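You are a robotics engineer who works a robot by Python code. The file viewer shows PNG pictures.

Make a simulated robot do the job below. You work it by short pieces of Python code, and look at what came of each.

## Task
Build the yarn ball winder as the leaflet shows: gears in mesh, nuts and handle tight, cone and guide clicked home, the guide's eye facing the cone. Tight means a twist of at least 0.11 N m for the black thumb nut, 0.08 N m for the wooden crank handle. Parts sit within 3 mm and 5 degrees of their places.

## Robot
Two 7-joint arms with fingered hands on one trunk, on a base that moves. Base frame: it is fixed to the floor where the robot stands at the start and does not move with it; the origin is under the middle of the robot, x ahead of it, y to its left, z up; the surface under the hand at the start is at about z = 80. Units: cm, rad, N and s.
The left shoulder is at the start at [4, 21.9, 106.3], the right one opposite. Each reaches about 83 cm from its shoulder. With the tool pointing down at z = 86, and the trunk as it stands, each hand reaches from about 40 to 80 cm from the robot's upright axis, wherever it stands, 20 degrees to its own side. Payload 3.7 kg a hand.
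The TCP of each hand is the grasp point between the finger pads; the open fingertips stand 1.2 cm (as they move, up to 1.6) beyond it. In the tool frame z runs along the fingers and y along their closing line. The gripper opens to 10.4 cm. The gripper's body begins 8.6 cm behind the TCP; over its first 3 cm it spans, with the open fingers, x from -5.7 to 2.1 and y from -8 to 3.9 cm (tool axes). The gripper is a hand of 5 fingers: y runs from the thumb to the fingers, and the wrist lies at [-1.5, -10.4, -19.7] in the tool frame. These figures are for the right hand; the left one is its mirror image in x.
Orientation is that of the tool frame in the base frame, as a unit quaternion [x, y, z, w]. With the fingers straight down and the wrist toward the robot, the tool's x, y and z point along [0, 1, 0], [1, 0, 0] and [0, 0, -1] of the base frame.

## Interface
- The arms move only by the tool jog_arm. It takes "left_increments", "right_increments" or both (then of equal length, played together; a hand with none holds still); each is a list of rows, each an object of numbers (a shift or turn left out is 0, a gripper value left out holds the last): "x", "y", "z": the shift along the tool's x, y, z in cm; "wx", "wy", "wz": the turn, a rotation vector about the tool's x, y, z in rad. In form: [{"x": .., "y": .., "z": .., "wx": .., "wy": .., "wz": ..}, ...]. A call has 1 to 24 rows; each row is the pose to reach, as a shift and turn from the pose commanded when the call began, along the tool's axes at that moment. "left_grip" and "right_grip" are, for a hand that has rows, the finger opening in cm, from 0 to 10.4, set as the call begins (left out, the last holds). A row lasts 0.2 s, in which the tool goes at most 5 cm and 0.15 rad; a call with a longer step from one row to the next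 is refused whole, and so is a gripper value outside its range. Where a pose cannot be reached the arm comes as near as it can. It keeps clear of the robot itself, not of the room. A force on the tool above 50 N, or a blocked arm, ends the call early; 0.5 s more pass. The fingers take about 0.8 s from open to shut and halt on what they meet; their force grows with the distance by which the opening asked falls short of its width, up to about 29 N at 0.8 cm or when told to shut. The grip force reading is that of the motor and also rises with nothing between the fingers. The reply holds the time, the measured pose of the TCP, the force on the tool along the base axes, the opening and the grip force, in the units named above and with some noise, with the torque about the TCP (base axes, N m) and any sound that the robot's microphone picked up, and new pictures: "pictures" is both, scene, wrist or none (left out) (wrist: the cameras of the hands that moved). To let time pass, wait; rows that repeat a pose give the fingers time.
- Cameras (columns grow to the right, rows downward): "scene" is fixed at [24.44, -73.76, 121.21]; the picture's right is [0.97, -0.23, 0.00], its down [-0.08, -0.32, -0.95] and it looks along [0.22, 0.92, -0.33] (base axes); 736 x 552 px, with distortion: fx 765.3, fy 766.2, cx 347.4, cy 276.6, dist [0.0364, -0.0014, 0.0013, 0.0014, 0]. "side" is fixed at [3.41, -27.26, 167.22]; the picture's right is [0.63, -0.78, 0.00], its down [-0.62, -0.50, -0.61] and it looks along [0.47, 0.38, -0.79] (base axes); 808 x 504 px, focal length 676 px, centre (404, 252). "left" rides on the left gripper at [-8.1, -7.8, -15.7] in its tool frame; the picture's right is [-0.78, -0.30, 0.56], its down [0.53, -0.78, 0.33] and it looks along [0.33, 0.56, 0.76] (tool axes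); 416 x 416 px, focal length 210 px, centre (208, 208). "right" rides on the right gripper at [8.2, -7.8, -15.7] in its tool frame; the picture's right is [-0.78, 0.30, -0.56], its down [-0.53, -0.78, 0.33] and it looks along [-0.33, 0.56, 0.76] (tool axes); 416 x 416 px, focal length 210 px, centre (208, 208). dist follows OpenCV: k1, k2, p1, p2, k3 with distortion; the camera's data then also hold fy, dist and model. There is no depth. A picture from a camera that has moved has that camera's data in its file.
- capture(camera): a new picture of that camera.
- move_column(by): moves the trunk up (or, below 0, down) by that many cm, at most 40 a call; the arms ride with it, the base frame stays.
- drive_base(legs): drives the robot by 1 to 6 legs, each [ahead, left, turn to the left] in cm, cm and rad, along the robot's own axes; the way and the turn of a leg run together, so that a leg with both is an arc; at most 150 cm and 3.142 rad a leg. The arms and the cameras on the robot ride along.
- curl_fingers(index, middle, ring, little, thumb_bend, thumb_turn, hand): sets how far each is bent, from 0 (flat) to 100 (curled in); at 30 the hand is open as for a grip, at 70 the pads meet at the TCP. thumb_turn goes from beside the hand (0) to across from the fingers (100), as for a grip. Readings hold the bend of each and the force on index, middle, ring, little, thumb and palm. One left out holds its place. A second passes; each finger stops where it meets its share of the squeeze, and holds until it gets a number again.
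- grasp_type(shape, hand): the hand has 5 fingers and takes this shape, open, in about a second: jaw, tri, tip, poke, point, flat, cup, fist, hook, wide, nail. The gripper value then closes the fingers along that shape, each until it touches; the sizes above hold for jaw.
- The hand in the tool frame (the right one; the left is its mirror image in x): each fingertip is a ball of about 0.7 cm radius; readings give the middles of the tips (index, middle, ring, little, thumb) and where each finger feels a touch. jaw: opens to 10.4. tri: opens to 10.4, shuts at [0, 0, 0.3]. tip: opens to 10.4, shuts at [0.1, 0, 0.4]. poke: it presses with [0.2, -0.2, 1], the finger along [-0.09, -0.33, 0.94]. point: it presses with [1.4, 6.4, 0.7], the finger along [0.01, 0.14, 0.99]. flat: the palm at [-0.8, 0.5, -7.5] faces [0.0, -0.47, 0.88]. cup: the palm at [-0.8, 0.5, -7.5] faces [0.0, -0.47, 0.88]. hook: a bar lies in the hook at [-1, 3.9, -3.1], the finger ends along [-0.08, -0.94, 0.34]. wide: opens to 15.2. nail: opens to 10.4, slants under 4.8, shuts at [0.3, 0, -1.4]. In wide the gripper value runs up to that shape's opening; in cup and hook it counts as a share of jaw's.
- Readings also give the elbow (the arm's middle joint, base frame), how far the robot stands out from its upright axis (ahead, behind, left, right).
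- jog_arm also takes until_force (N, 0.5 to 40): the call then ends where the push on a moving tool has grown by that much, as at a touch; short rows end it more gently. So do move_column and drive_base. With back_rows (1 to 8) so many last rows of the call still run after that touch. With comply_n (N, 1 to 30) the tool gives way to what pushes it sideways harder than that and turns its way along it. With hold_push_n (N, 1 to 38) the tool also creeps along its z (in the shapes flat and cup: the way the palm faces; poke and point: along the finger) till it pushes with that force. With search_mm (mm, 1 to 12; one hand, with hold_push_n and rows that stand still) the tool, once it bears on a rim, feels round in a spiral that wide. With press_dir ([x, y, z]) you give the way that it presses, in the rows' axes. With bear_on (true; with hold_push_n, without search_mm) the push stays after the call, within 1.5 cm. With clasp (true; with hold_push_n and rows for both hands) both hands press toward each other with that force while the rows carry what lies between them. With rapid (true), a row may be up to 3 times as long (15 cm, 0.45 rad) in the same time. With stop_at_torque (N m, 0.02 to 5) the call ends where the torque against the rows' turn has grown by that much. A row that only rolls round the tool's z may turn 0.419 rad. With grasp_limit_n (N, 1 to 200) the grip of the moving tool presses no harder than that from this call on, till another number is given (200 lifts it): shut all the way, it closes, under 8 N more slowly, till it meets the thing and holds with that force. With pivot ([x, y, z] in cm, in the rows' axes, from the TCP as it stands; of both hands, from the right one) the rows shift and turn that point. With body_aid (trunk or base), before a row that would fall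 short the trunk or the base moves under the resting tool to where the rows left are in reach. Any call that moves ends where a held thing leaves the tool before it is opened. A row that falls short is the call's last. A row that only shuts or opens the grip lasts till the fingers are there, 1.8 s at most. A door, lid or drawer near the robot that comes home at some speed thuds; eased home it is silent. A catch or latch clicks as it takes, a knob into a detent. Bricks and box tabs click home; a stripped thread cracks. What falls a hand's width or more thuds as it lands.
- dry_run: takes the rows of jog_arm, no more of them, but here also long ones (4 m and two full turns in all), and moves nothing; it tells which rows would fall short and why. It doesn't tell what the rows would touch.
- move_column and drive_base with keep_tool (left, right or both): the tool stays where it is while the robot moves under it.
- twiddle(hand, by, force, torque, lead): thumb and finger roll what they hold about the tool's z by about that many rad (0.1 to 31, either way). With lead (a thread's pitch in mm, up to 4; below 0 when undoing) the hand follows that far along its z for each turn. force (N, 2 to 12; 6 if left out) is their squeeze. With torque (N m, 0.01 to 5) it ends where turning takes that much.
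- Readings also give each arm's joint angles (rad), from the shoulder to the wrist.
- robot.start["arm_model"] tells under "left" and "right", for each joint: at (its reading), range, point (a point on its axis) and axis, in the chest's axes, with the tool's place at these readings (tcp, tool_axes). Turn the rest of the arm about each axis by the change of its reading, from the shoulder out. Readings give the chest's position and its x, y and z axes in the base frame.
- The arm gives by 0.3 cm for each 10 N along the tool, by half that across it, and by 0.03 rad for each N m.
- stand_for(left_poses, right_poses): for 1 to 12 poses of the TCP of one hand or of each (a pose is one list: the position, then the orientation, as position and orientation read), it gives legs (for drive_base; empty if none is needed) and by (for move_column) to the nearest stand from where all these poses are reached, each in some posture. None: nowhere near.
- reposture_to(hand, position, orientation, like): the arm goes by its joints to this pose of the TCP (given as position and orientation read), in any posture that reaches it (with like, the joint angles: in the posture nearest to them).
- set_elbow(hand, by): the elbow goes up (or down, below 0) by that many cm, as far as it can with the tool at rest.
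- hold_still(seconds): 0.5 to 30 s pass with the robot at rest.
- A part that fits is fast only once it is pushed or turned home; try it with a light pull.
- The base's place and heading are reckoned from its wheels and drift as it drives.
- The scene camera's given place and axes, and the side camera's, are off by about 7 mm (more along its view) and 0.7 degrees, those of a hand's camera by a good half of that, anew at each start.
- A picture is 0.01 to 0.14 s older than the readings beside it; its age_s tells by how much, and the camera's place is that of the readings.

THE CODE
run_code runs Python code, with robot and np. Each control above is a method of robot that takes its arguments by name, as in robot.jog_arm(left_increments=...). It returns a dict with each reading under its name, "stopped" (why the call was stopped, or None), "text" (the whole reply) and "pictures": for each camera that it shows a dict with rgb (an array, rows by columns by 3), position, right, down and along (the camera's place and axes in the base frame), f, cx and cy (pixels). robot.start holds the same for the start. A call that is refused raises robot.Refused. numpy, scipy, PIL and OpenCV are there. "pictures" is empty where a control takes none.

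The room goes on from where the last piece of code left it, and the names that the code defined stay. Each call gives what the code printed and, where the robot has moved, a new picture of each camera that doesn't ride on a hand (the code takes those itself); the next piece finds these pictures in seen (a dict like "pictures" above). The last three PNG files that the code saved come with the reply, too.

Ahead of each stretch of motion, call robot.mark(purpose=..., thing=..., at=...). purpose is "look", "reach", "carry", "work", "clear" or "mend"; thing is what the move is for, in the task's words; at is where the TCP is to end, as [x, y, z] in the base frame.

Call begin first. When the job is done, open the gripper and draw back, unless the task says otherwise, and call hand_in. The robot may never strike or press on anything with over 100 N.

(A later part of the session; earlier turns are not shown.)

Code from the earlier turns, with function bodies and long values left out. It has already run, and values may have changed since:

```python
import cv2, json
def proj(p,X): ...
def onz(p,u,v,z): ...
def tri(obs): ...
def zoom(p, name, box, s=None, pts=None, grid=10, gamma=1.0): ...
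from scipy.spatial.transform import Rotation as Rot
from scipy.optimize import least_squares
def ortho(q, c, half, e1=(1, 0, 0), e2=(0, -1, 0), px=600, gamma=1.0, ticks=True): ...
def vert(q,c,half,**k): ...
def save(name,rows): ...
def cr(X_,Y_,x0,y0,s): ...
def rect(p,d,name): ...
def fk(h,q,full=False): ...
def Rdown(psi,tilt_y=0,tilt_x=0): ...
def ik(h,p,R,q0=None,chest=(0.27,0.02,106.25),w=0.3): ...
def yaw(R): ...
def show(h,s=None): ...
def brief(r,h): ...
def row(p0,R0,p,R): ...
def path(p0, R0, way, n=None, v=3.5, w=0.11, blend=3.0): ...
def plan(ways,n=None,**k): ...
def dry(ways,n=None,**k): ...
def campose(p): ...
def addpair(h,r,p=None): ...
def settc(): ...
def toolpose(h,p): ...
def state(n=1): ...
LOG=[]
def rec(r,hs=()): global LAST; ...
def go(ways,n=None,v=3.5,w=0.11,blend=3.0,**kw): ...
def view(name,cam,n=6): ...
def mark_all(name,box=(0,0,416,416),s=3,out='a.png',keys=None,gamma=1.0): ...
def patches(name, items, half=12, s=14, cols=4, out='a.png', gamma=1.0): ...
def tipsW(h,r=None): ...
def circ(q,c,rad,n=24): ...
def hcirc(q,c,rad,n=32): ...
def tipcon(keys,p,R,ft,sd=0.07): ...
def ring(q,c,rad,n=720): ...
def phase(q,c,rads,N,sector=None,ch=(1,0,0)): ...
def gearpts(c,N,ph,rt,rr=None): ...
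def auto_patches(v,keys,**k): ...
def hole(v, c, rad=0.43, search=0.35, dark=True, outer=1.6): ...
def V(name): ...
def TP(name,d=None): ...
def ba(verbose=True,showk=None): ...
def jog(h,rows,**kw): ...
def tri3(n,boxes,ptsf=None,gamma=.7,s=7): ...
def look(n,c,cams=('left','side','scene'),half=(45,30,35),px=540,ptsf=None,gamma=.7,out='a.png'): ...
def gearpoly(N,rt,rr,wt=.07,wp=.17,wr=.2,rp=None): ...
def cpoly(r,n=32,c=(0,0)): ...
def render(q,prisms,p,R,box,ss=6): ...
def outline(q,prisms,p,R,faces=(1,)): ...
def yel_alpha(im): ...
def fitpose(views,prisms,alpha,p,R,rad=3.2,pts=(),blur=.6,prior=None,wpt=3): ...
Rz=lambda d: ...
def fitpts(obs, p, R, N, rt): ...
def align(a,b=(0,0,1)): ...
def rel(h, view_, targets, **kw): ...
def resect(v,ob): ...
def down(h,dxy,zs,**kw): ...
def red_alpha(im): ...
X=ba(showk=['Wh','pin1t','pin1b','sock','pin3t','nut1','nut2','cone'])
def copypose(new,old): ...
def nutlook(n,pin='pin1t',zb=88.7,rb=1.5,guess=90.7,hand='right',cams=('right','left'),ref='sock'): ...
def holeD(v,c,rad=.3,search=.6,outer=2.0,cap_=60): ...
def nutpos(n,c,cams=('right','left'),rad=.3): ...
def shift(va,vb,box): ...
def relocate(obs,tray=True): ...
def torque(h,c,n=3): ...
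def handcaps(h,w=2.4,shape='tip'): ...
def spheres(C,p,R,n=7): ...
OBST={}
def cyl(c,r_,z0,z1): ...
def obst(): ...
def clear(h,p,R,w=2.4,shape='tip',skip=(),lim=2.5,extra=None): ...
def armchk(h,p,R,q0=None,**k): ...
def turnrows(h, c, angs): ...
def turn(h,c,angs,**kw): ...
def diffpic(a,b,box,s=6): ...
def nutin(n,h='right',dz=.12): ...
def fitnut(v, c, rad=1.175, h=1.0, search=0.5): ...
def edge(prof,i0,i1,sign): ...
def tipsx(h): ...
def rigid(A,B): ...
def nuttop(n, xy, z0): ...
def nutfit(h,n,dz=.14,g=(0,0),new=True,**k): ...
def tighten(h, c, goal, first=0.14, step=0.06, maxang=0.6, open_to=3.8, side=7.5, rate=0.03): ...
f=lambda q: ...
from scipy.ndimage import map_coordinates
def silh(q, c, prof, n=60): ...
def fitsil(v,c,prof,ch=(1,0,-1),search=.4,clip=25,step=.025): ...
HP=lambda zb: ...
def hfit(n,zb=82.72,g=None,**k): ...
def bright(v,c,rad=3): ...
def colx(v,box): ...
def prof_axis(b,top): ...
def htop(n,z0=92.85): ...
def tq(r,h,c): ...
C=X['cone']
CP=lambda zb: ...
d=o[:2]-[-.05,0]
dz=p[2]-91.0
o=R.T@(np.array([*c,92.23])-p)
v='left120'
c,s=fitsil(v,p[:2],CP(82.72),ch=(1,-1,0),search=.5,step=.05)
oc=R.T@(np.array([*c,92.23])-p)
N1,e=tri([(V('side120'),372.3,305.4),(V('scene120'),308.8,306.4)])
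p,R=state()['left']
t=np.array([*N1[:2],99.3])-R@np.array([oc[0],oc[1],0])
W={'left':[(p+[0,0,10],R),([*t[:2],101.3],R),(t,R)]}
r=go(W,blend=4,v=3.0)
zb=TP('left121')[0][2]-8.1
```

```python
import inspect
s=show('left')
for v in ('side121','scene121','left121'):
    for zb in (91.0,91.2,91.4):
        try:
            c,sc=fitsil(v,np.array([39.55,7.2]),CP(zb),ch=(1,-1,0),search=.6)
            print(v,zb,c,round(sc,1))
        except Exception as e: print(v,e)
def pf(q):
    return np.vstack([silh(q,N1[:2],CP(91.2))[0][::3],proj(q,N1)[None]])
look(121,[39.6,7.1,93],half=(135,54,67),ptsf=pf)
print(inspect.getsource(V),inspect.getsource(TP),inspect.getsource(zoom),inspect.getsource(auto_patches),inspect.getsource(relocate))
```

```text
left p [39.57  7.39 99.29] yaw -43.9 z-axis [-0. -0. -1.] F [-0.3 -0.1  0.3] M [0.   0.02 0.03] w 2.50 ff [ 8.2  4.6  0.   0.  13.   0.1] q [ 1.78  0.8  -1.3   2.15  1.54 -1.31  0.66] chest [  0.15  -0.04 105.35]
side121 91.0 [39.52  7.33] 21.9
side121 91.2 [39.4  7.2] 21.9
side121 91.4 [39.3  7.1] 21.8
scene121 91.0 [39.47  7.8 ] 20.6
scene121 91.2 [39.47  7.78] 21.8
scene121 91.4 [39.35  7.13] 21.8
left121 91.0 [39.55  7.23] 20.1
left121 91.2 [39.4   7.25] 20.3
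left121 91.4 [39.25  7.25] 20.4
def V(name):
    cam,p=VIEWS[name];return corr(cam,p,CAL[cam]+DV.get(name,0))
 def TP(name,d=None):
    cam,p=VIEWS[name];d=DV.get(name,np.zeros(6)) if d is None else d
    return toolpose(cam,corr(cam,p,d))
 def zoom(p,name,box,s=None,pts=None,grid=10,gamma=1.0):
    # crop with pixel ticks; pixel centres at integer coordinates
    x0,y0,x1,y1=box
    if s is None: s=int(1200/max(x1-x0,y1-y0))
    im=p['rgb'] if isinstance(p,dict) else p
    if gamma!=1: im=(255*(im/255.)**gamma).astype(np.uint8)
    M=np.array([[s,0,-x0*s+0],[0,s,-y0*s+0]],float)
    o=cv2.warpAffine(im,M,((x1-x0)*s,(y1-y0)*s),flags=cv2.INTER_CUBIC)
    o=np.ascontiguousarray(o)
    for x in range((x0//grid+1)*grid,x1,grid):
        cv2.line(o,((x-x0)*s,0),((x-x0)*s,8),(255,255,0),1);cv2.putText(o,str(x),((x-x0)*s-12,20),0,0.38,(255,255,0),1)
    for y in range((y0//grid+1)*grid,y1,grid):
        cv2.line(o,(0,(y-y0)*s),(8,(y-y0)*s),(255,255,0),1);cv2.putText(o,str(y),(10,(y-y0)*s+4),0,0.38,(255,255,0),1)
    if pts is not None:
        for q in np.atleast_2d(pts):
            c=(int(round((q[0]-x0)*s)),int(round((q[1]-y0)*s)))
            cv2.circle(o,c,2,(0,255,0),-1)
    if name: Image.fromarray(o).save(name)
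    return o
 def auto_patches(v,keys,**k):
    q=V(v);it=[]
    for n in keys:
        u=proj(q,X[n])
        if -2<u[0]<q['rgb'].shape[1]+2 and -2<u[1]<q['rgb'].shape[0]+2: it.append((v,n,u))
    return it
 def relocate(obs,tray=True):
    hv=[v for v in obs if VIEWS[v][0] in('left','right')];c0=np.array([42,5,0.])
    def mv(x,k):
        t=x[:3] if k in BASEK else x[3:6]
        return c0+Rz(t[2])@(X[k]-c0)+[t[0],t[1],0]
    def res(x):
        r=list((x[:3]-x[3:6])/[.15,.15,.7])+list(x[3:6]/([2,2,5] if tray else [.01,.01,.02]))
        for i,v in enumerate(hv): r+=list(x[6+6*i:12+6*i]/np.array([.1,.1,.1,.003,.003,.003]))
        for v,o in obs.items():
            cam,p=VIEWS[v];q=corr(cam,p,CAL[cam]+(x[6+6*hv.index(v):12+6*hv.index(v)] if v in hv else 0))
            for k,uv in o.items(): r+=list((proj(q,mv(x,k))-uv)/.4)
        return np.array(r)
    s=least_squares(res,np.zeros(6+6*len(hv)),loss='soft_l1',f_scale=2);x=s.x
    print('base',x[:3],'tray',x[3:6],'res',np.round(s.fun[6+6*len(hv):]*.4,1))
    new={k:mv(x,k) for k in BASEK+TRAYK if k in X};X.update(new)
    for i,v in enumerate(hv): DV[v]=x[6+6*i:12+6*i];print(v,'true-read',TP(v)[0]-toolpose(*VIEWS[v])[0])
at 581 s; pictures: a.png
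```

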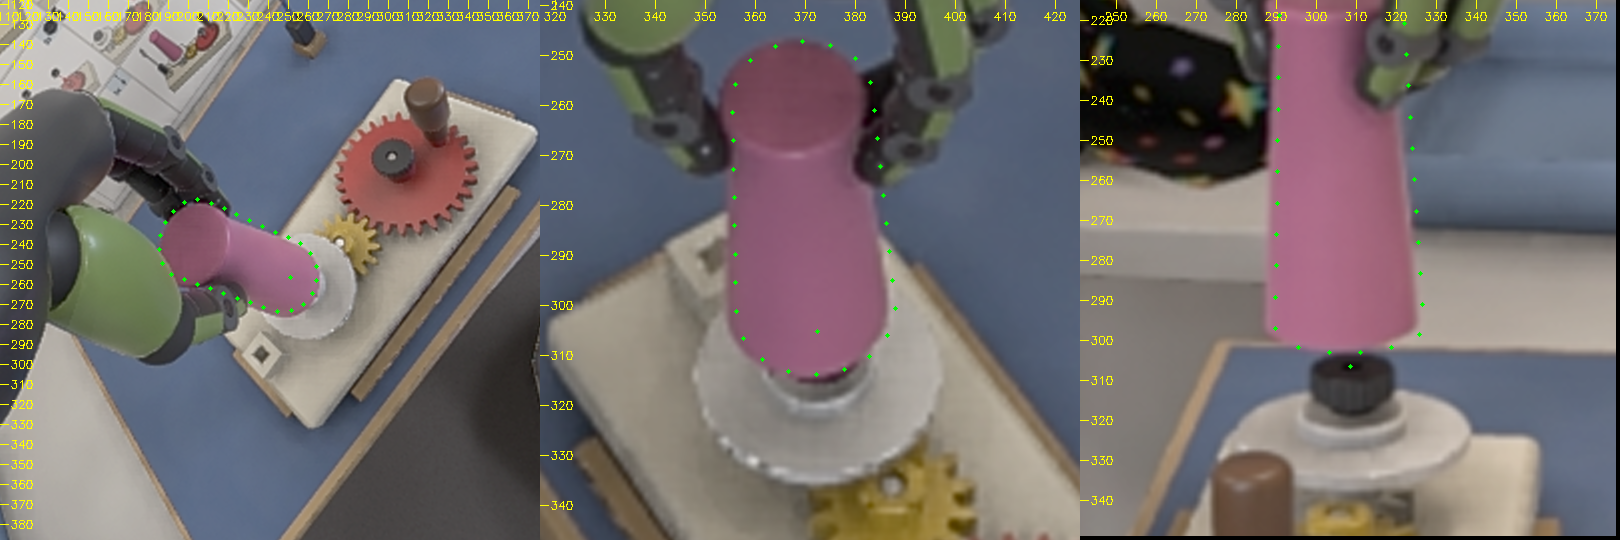

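```python
from scipy.optimize import minimize
from scipy.spatial import ConvexHull
def sil3(q,x,prof,n=60,m=120):
    t=np.linspace(0,2*np.pi,n,endpoint=False);Rm=Rot.from_rotvec([-x[4],x[3],0]).as_matrix()
    P=np.vstack([proj(q,np.c_[r_*np.cos(t),r_*np.sin(t),0*t+z]@Rm.T+x[:3]) for z,r_ in prof]);Hh=P[ConvexHull(P).vertices]
    L=np.r_[0,np.cumsum(np.linalg.norm(np.roll(Hh,-1,0)-Hh,axis=1))];s=np.linspace(0,L[-1],m,endpoint=False);Hc=np.vstack([Hh,Hh[:1]])
    S=np.c_[np.interp(s,L,Hc[:,0]),np.interp(s,L,Hc[:,1])];T=np.roll(S,-1,0)-np.roll(S,1,0);T/=np.linalg.norm(T,axis=1)[:,None];return S,np.c_[T[:,1],-T[:,0]]
def edges(g,S,Nn,rng=4,thr=8):
    o=np.arange(-rng,rng+.01,.25);out=[]
    for s_,n_ in zip(S,Nn):
        pr=map_coordinates(g,(s_+o[:,None]*n_).T[::-1],order=1);d=-(pr[4:]-pr[:-4]);i=d.argmax()
        if d[i]>thr and 0<i<len(d)-1:
            w=np.clip(d[max(i-5,0):i+6]-d[i]*.5,0,None);out.append(s_+n_*(w@o[2:-2][max(i-5,0):i+6]/w.sum()))
    return np.array(out)
def sdist(E,S,Nn):
    i=np.linalg.norm(E[:,None]-S[None],axis=2).argmin(1);return ((E-S[i])*Nn[i]).sum(1)
def fitcone(vs,x0):
    x=np.array(x0,float)
    for it in range(3):
        E={}
        for v in vs:
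            q=V(v);g=cv2.GaussianBlur(q['rgb'].astype(np.float32)@np.array((1,-1,0),np.float32),(0,0),.6);E[v]=edges(g,*sil3(q,x,CP(0)))
        s=least_squares(lambda x:np.concatenate([sdist(E[v],*sil3(V(v),x,CP(0),m=300)) for v in vs]),x,loss='soft_l1',f_scale=.4,diff_step=None,x_scale=[1,1,1,.1,.1],jac='3-point');x=s.x
    print('foot',x[:3],'lean deg',np.degrees(x[3:]),'rms',np.round(np.median(abs(s.fun)),2),len(s.fun));return x
xc=fitcone(['side121','scene121','left121'],[39.45,7.2,91.25,0,0])
xc2=fitcone(['side121','scene121'],[39.45,7.2,91.25,0,0])
def pf(q):
    return np.vstack([sil3(q,xc,CP(0))[0][::4],proj(q,np.c_[N1[0]+3.42*np.cos(np.arange(0,6.28,.3)),N1[1]+3.42*np.sin(np.arange(0,6.28,.3)),88.1+0*np.arange(0,6.28,.3)]),proj(q,np.c_[N1[0]+1.55*np.cos(np.arange(0,6.28,.5)),N1[1]+1.55*np.sin(np.arange(0,6.28,.5)),88.7+0*np.arange(0,6.28,.5)])])
look(121,[39.6,7.1,90],half=(45,33,38),ptsf=pf)
```

```text
foot [39.41  7.26 91.25] lean deg [ 0.19 -0.03] rms 0.31 321
foot [39.38  7.15 91.31] lean deg [0.29 0.51] rms 0.24 218
at 581 s; pictures: a.png
```

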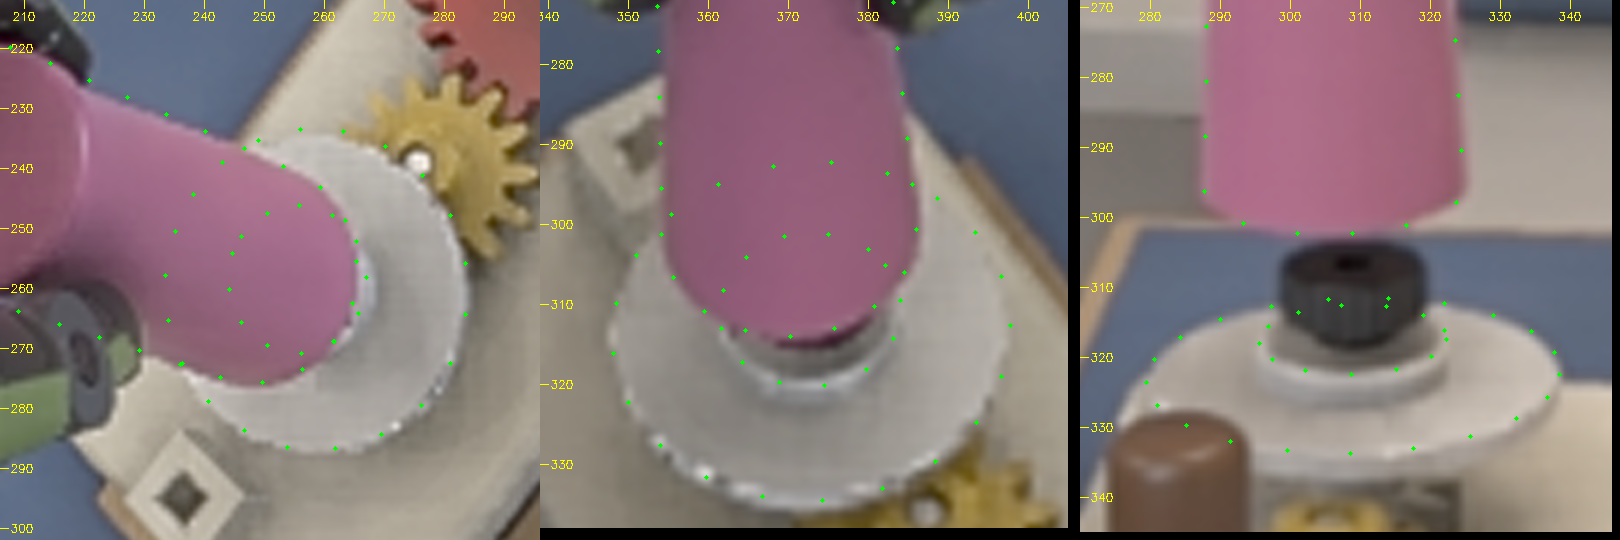

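```python
robot.mark(purpose='carry',thing='pink cone',at=[39.8,7.2,96.2])
r=down('left',(0.18,-0.07),[0.4,0.9,1.4,1.8,2.1,2.35,2.6,2.8,3.0,3.15],until_force=3)
print(r['text'][:700])
for c in('left','side','scene'): view(c+'122',c)
s=show('left')
xc=fitcone(['side122','scene122','left122'],[39.57,7.13,s['left'][0][2]-8.05,0,0])
look(122,[39.6,7.1,90],half=(45,33,38),ptsf=pf)
```

```text
t 583.4 stopped: stopped in row 10 (left hand): the force on the tool changed by as much as was asked; the commanded pose now lies on the row's line, as far along as the tool got | p [39.91, 7.01, 96.46] F [-0.1, 0.3, -0.8] M [0.02, 0.0, 0.0] w 2.61 gf 14.0 ff [9.0, 6.2, 0.0, 0.0, 14.1, 0.0]
  > left_touch: [[-0.75, 1.52, 0.41], [0.63, 1.55, 0.41], -, -, [-0.18, -1.75, 0.37]]
  > left joints allow a turn about the tool's z of: [3.491, -2.967]
  > stopped in row 10 (left hand): the force on the tool changed by as much as was asked; the commanded pose now lies on the row's line, as far along as the tool got
time_s: 583.4
left_position: [39.91, 7.01, 96.46]
left_orientation: [0.92, 0.392, 0.0, 0.001]
left_contact_force: [-0.1, 0.3, -0.8]
left_moment: [0.02, 0.0, 0.0]
left_grip_width: 2.61
left_gripper_force: 14.0
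left_shape: tri
left_bend: [60.0, 62.0, 100.0, 100.0, 59.0, 100.0]
left_finger forces: [9.0, 6.2, 0.0, 0.0, 14.1, 0.0]
left_fingertips: [[-0.81, 1.94, 0.44], [0.92, 1.91, 0.37], [2.46, -0.37, -6.48], [3.63, -0.47, -6.98], [-0.19, -2.24, 0.27]]
left_touch: [[-0.75, 1.52, 0.41], [0.63, 1.55, 0.41], -, -, [-0.18, -1.75, 0.37]]
left_joint angles: [1.742, 0.801, -1.354, 2.176, 1.473, -1.26, 0.677]
left_elbow: [27.23, 43.15, 109.89]
right_position: [41.77, -30.99, 110.91]
right_orientation: [
left p [40.04  7.08 96.5 ] yaw -43.9 z-axis [-0.  0. -1.] F [-0.1  0.3 -0.8] M [0.02 0.   0.  ] w 2.61 ff [ 9.   6.2  0.   0.  14.1  0. ] q [ 1.74  0.8  -1.35  2.18  1.47 -1.26  0.68] chest [  0.14  -0.03 105.25]
foot [39.73  7.03 88.58] lean deg [-0.32 -0.97] rms 0.51 326
at 583 s; pictures: scene, side, a.png
```

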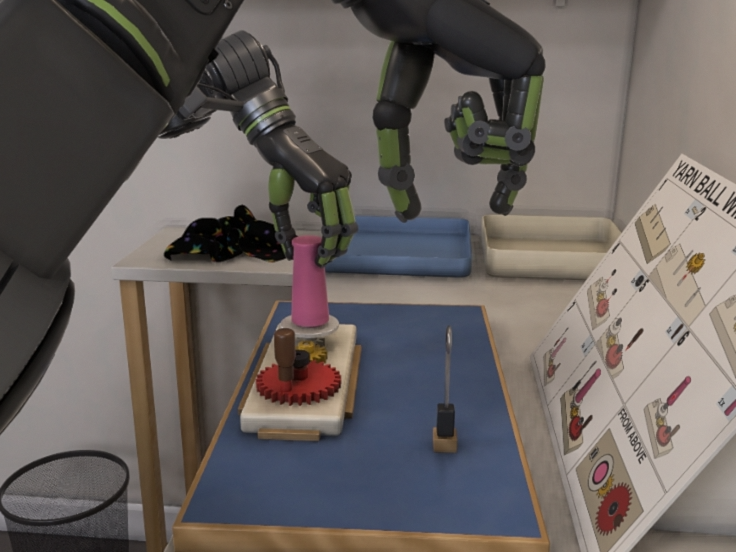

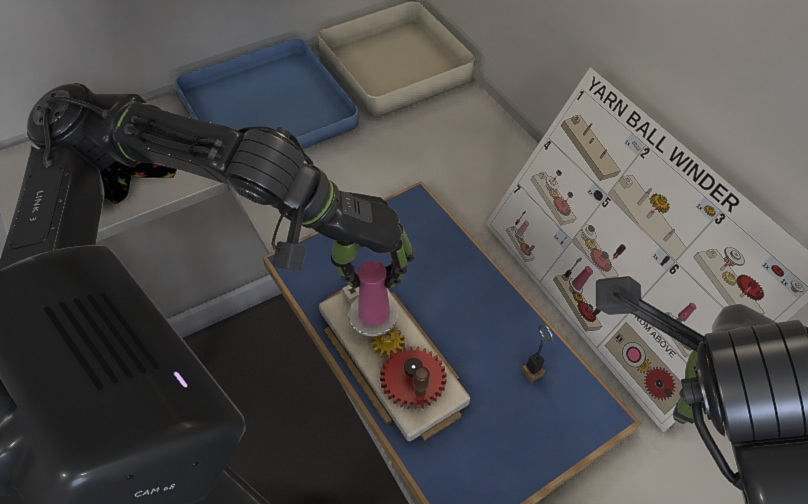

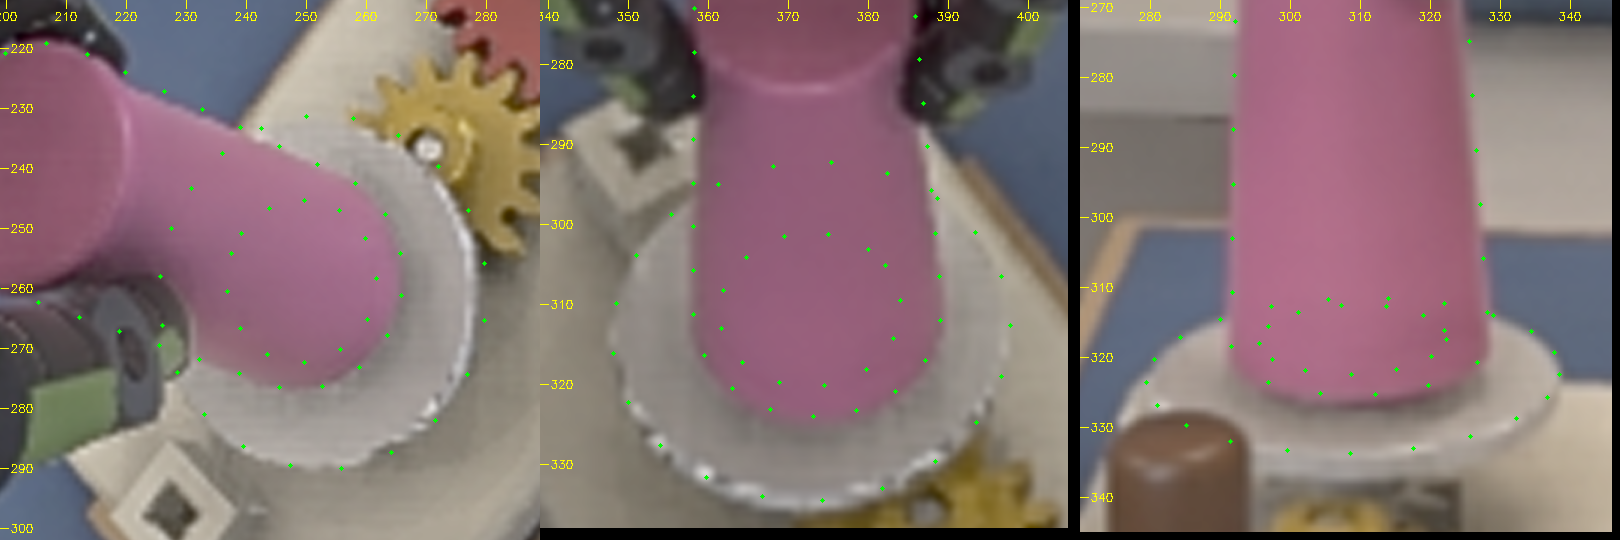

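```python
xc=fitcone(['side122','scene122'],[39.7,7.05,88.4,0,0])
xc=fitcone(['side122','scene122'],xc)
print([l for l in LOG[-1]['text'].split('\n') if 'sound' in l.lower() or 'click' in l.lower()])
print(LOG[-1].keys())
for L in LOG:
    if any(k in L['text'].lower() for k in('click','thud','sound')): print(L['time_s'],[l for l in L['text'].split('\n') if any(k in l.lower() for k in('click','thud','sound'))])
look(122,[39.6,7.1,91],half=(54,38,54),ptsf=lambda q:sil3(q,xc,CP(0))[0][::4])
```

```text
foot [39.68  6.95 88.52] lean deg [ 0.03 -0.21] rms 0.27 222
foot [39.68  6.95 88.52] lean deg [ 0.04 -0.21] rms 0.27 222
[]
dict_keys(['stopped', 'text', 'time_s', 'left_position', 'left_orientation', 'left_contact_force', 'left_moment', 'left_grip_width', 'left_gripper_force', 'left_shape', 'left_bend', 'left_finger forces', 'left_fingertips', 'left_touch', 'left_joint angles', 'left_elbow', 'right_position', 'right_orientation', 'right_contact_force', 'right_moment', 'right_grip_width', 'right_gripper_force', 'right_shape', 'right_bend', 'right_finger forces', 'right_fingertips', 'right_joint angles', 'right_elbow', "left joints allow a turn about the tool's z of", 'trunk travel left (down, up)', 'robot x, y, heading', 'stands out', 'chest position', 'chest axes', 'stopped in row 10 (left hand)'])
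at 583 s; pictures: a.png
```

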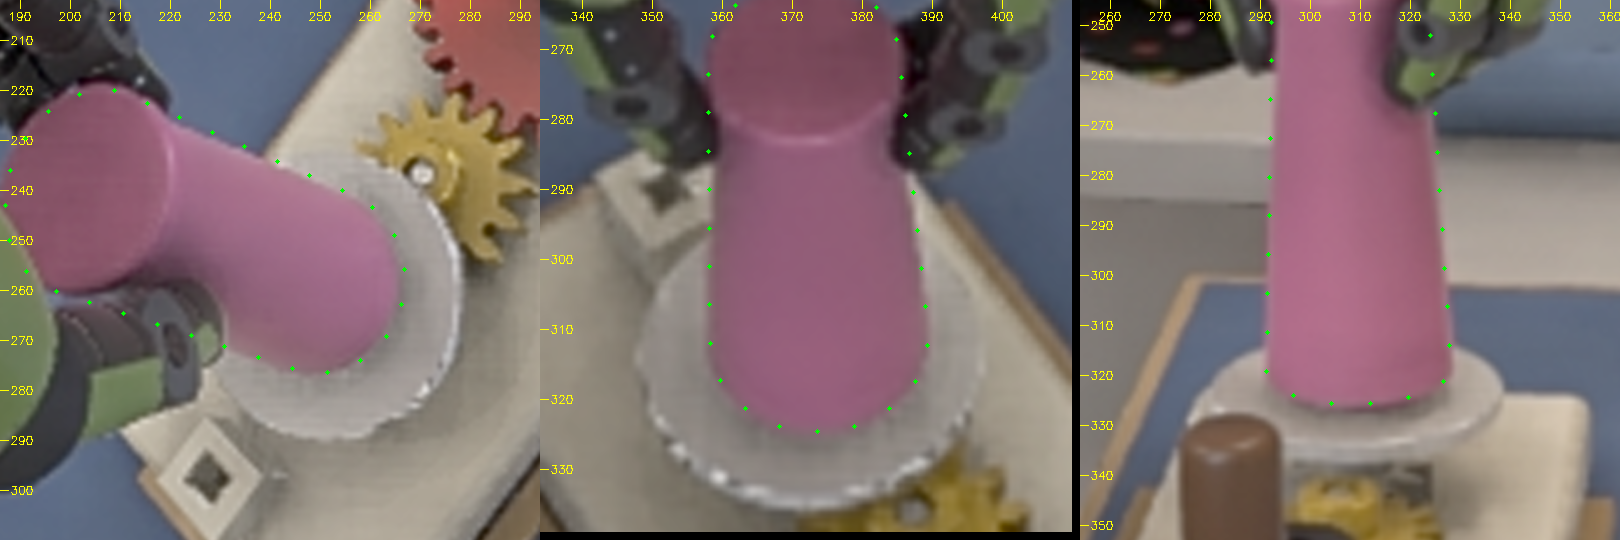

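```python
robot.mark(purpose='work',thing='pink cone',at=[39.85,7.1,96.0])
p,R=state()['left']
rw=row(p,R,p+[-0.08,0.1,0],R)
r=jog('left',[rw]*10,hold_push_n=14)
print(r['text'][:900]);print([l for l in r['text'].split('\n') if any(k in l.lower() for k in('click','thud','sound','heard'))])
for c in('left','side','scene'): view(c+'123',c)
s=show('left')
xc=fitcone(['side123','scene123'],[39.6,7.05,88.2,0,0])
look(123,[39.6,7.1,90],half=(45,33,38),ptsf=None)
```

```text
t 585.5 stopped: None | p [39.85, 7.07, 95.84] F [1.1, 0.5, 12.7] M [0.0, 0.07, 0.03] w 2.73 gf 13.9 ff [10.2, 8.3, 0.1, 0.0, 15.9, 0.0]
  > left_touch: [[-0.67, 1.59, 0.36], [0.63, 1.55, 0.35], -, -, [-0.1, -1.76, 0.37]]
  > left joints allow a turn about the tool's z of: [3.491, -2.967]
  > heard: snap
time_s: 585.5
left_position: [39.85, 7.07, 95.84]
left_orientation: [0.919, 0.394, 0.003, 0.007]
left_contact_force: [1.1, 0.5, 12.7]
left_mean force: [1.35, 0.35, 12.26]
left_moment: [0.0, 0.07, 0.03]
left_grip_width: 2.73
left_gripper_force: 13.9
left_shape: tri
left_bend: [60.0, 62.0, 100.0, 100.0, 59.0, 100.0]
left_finger forces: [10.2, 8.3, 0.1, 0.0, 15.9, 0.0]
left_fingertips: [[-0.81, 1.94, 0.44], [0.92, 1.91, 0.37], [2.46, -0.37, -6.48], [3.63, -0.47, -6.98], [-0.08, -2.2, 0.26]]
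left_touch: [[-0.67, 1.59, 0.36], [0.63, 1.55, 0.35], -, -, [-0.1, -1.76, 0.37]]
left_joint angles: [1.724, 0.815, -1.358, 2.196, 1.445, -1.244, 0.684]
left_elbow: [26.84, 43.59, 108.93]
right_position: [41.76, -30.9, 110.99]
right_orientation: [0.71, 0.704, 0.003, 0.001]
right_contact_force: [-0.2, -0.4, -0.7]
right_mean force: [0.01, -0.12, 0.1]
right_moment: [0.02, 0.0, 0.0]
right_grip_width: 4.64
rig
['heard: snap']
left p [39.81  7.2  95.93] yaw -43.8 z-axis [ 0.01 -0.01 -1.  ] F [ 1.1  0.5 12.7] M [0.   0.07 0.03] w 2.73 ff [10.2  8.3  0.1  0.  15.9  0. ] q [ 1.72  0.81 -1.36  2.2   1.45 -1.24  0.68] chest [ -0.04  -0.15 105.3 ]
foot [39.59  7.06 88.1 ] lean deg [0.23 0.13] rms 0.29 226
at 586 s; pictures: scene, side, a.png
```

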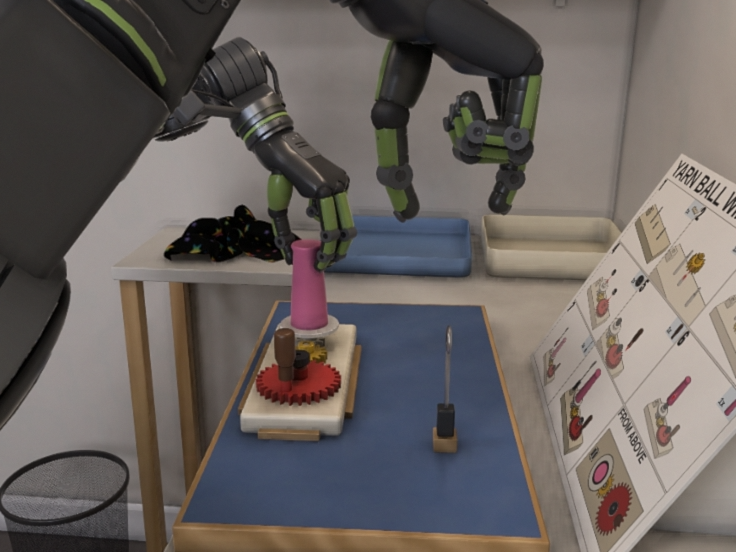

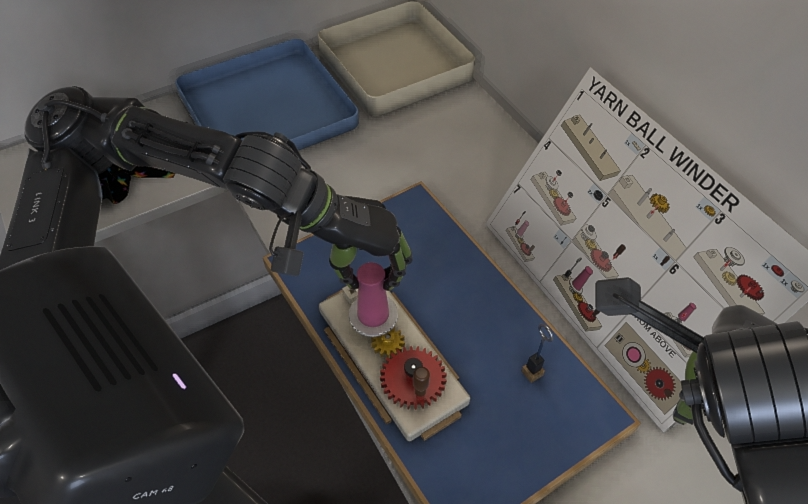

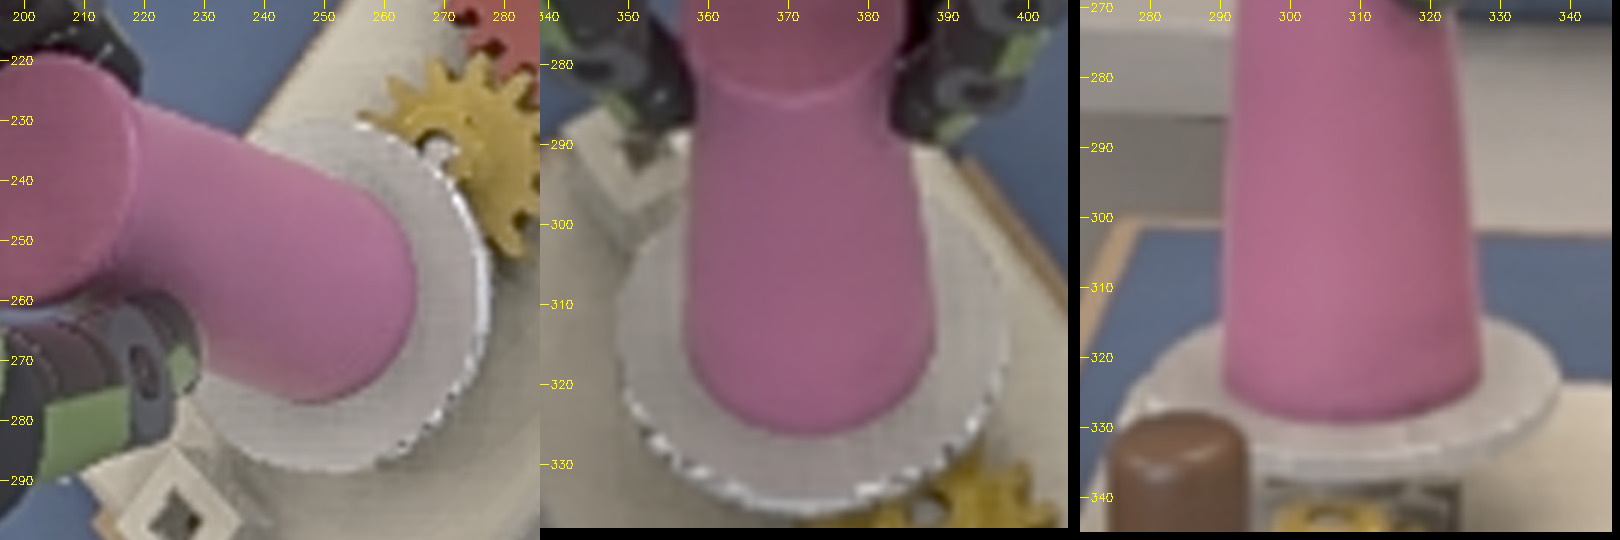

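```python
robot.mark(purpose='work',thing='pink cone',at=[39.85,7.07,96.05])
r=jog('left',[{'z':-z} for z in (0.25,0.45,0.55,0.55,0.55,0.55)])
print(r['left_mean force'],[l for l in r['text'].split('\n') if 'heard' in l])
for c in('side','scene'): view(c+'124',c)
xc=fitcone(['side124','scene124'],[39.6,7.05,88.2,0,0])
```

```text
t 586.9 stopped: None | p [39.83, 7.23, 95.98] F [1.2, 0.2, 6.6] M [-0.01, 0.05, 0.04] w 2.61 gf 14.2 ff [8.0, 7.1, 0.1, 0.1, 13.9, 0.0]
  > left_touch: [[-0.76, 1.51, 0.43], [0.66, 1.47, 0.38], -, -, [0.03, -1.72, 0.31]]
  > left joints allow a turn about the tool's z of: [3.491, -2.967]
[1.17, 0.08, 6.17] []
foot [39.58  7.06 88.1 ] lean deg [0.32 0.34] rms 0.3 225
at 587 s; pictures: scene, side
```

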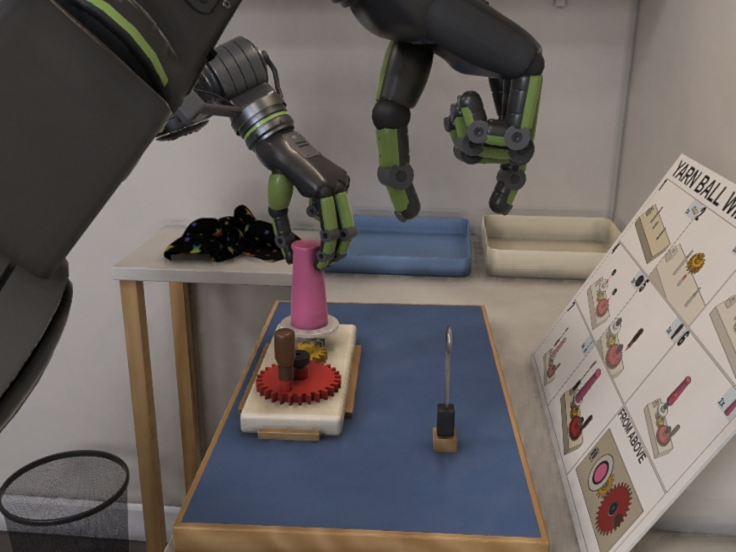

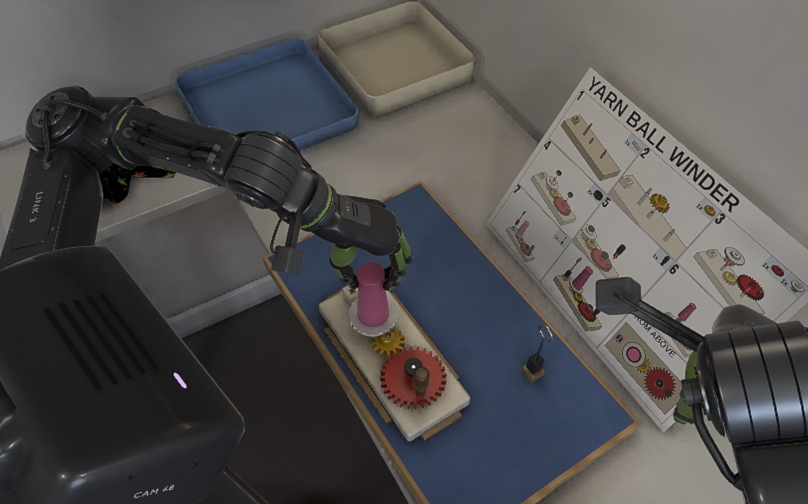

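```python
r=jog('left',[{'z':-z} for z in (0.3,0.55,0.7,0.7,0.7,0.7)])
print(r['left_mean force'],[l for l in r['text'].split('\n') if 'heard' in l])
for c in('side','scene'): view(c+'125',c)
xc=fitcone(['side125','scene125'],[39.6,7.05,88.2,0,0])
```

```text
t 588.1 stopped: None | p [39.6, 7.14, 96.24] F [-0.2, 0.1, -5.1] M [0.02, 0.02, 0.01] w 2.47 gf 14.0 ff [7.1, 5.5, 0.0, 0.0, 12.5, 0.1]
  > left_touch: [[-0.67, 1.49, 0.38], [0.58, 1.52, 0.39], -, -, [-0.03, -1.69, 0.27]]
  > left joints allow a turn about the tool's z of: [3.491, -2.967]
[0.06, 0.03, -5.19] []
foot [39.47  7.17 88.18] lean deg [0.28 0.06] rms 0.24 219
at 588 s; pictures: scene, side
```

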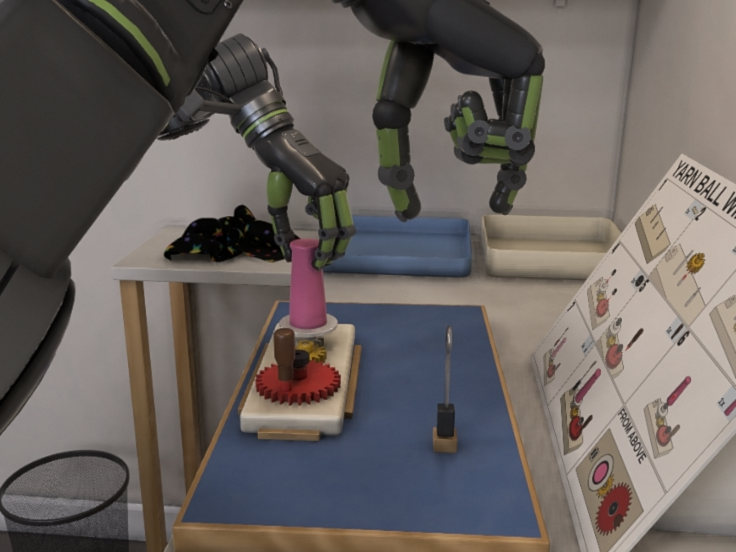

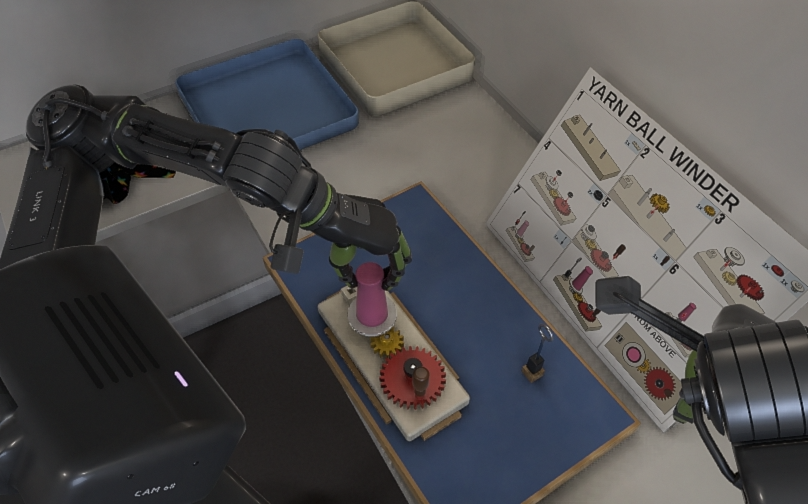

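```python
robot.mark(purpose='clear',thing='pink cone',at=[39.65,7.12,96.1])
r=jog('left',[{'z':0.25},{'z':0.45}])
r=jog('left',[{}],left_grip=5.0)
for c in('left','side','scene'): view(c+'126',c)
s=show('left')
xc=fitcone(['side126','scene126'],[39.6,7.05,88.2,0,0])
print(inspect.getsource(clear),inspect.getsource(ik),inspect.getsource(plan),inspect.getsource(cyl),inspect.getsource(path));print({k:(np.array(v).shape) for k,v in OBST.items()})
```

```text
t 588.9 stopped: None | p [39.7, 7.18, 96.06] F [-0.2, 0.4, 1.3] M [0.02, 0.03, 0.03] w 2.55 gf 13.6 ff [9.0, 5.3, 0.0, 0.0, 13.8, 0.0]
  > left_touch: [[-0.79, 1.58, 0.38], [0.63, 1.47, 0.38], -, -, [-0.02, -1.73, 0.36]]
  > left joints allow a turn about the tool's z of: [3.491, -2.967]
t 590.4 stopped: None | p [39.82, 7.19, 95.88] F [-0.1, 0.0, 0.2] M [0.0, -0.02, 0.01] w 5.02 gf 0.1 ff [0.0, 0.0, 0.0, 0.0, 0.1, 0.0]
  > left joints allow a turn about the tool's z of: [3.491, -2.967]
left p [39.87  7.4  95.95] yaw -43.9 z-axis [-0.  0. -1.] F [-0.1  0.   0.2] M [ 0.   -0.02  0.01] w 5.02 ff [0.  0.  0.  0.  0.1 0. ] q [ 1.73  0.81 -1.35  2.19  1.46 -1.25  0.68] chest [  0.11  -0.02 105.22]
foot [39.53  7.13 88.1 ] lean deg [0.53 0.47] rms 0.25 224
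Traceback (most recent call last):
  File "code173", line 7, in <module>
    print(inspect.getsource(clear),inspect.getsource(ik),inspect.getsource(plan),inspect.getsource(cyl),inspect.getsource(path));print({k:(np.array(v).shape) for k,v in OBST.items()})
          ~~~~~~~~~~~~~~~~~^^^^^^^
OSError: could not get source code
at 590 s; pictures: scene, side
```

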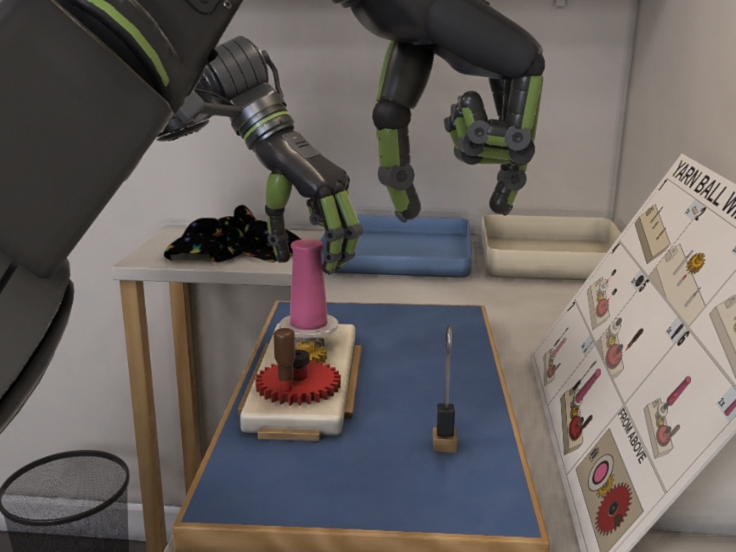

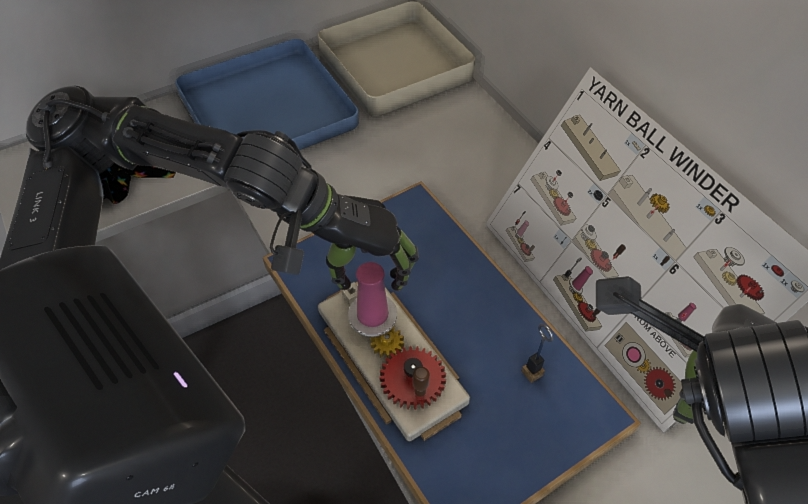

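```python
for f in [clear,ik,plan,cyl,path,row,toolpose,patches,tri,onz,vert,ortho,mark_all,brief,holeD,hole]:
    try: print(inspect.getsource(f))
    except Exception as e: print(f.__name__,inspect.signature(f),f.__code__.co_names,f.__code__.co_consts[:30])
print({k:(np.array(v).shape,np.array(v).min(0).round(1),np.array(v).max(0).round(1)) for k,v in OBST.items()})
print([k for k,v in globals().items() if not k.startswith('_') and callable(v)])
```

```text
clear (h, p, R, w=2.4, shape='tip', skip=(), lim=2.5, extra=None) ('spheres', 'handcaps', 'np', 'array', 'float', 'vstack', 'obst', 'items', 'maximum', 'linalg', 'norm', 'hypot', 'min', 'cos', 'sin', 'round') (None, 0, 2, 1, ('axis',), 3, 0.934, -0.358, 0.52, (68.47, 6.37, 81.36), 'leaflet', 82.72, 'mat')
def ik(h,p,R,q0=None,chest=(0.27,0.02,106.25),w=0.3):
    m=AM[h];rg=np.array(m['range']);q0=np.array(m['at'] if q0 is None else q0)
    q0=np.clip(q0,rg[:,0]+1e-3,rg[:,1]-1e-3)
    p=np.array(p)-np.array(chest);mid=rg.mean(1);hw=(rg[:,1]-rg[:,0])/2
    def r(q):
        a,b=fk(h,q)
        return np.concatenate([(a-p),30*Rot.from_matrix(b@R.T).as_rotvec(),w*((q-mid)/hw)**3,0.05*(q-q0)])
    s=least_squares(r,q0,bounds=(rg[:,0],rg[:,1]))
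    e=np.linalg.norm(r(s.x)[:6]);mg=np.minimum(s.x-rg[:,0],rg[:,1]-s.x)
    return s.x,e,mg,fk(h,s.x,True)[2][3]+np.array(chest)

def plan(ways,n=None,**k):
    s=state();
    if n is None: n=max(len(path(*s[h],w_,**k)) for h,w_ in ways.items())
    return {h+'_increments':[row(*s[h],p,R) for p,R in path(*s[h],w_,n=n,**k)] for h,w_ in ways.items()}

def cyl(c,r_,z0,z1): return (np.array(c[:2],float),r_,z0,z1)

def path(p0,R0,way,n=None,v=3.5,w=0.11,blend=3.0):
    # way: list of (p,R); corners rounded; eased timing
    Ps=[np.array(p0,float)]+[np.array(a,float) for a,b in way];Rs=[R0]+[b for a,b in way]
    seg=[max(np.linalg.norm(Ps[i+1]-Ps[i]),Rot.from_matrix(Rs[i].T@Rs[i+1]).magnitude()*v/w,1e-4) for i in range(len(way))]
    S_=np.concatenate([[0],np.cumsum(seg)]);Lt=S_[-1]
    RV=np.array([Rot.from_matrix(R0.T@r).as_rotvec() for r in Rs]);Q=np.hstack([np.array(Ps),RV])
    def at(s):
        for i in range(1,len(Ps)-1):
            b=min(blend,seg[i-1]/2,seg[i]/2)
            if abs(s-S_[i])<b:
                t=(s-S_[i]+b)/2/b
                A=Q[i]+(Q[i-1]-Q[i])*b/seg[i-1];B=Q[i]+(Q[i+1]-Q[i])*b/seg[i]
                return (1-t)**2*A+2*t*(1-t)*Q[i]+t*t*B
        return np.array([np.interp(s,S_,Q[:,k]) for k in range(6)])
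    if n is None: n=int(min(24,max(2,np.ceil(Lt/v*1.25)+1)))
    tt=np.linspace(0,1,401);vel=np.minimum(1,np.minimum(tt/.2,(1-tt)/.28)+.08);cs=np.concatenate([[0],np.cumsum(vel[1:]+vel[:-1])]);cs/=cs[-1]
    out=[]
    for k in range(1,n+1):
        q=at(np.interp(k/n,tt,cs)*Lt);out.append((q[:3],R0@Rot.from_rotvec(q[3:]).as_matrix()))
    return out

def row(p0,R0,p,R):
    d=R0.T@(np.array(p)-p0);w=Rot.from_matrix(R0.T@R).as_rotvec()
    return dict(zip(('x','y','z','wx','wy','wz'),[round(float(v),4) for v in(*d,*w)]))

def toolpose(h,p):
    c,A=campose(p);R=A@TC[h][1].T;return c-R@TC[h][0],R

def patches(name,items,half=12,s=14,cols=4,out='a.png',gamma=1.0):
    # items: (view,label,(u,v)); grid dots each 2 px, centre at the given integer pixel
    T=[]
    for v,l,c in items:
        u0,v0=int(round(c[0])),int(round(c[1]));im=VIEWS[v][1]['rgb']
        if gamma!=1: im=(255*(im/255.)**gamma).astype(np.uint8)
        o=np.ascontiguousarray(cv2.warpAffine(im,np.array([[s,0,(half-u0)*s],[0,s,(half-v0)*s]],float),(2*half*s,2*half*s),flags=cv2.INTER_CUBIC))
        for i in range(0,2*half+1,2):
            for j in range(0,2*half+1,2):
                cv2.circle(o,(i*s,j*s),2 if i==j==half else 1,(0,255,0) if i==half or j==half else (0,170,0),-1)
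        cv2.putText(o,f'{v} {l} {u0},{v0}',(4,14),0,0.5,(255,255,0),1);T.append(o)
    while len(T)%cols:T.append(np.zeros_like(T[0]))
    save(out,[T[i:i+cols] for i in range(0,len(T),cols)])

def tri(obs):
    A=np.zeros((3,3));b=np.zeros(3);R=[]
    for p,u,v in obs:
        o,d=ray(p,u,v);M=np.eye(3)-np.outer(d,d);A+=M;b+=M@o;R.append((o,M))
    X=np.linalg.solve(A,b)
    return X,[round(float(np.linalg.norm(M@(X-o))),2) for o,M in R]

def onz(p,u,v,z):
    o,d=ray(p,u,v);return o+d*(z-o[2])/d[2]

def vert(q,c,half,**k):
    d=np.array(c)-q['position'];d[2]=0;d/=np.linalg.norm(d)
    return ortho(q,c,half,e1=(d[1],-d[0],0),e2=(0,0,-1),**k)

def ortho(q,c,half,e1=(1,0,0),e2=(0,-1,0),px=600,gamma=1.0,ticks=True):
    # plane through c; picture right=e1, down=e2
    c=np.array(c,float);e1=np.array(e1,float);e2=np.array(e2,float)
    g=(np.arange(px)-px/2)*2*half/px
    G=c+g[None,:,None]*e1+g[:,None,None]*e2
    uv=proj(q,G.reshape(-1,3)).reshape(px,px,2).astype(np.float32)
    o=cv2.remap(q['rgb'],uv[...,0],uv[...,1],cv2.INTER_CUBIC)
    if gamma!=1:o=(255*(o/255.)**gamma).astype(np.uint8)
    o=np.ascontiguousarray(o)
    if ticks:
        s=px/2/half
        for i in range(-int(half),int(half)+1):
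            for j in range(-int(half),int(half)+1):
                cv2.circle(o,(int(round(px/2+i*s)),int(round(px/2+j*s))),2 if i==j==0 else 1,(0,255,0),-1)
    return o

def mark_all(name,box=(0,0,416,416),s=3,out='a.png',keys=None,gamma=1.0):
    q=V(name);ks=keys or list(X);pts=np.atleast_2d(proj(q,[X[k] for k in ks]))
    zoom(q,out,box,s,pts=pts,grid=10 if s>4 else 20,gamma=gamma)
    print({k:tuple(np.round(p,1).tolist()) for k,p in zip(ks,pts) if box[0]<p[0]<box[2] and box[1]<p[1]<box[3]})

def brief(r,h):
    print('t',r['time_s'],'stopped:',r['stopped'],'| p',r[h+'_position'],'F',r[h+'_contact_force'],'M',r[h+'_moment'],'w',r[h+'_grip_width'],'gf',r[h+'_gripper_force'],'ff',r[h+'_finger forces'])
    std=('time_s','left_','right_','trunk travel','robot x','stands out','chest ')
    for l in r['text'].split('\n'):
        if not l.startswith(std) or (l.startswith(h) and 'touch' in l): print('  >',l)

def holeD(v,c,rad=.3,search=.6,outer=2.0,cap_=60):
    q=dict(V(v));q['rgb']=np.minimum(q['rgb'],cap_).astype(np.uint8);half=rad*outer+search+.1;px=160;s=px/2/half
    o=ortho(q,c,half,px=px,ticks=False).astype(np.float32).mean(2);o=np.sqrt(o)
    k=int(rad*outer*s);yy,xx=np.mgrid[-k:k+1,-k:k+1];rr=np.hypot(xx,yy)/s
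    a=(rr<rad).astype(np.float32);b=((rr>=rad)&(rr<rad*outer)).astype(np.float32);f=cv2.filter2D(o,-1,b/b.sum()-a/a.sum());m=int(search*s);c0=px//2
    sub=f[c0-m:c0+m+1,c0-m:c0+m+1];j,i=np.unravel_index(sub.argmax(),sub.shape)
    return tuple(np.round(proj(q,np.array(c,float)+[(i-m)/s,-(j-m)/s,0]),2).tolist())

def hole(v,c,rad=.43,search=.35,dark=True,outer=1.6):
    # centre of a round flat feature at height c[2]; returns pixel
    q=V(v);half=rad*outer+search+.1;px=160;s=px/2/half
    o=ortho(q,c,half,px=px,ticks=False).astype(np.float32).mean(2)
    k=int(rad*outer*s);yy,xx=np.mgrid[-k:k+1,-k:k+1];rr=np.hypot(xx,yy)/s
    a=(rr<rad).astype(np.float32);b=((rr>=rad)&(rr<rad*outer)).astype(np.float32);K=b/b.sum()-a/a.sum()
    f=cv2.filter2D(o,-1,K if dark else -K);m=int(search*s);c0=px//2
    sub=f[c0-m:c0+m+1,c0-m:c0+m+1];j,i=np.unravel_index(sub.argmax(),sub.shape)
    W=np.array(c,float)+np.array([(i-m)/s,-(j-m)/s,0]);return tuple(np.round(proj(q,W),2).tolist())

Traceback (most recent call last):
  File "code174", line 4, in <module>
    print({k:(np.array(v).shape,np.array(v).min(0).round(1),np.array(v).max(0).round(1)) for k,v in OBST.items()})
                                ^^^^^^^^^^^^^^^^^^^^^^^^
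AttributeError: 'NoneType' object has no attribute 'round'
at 590 s; pictures: none, as the robot has not moved
```

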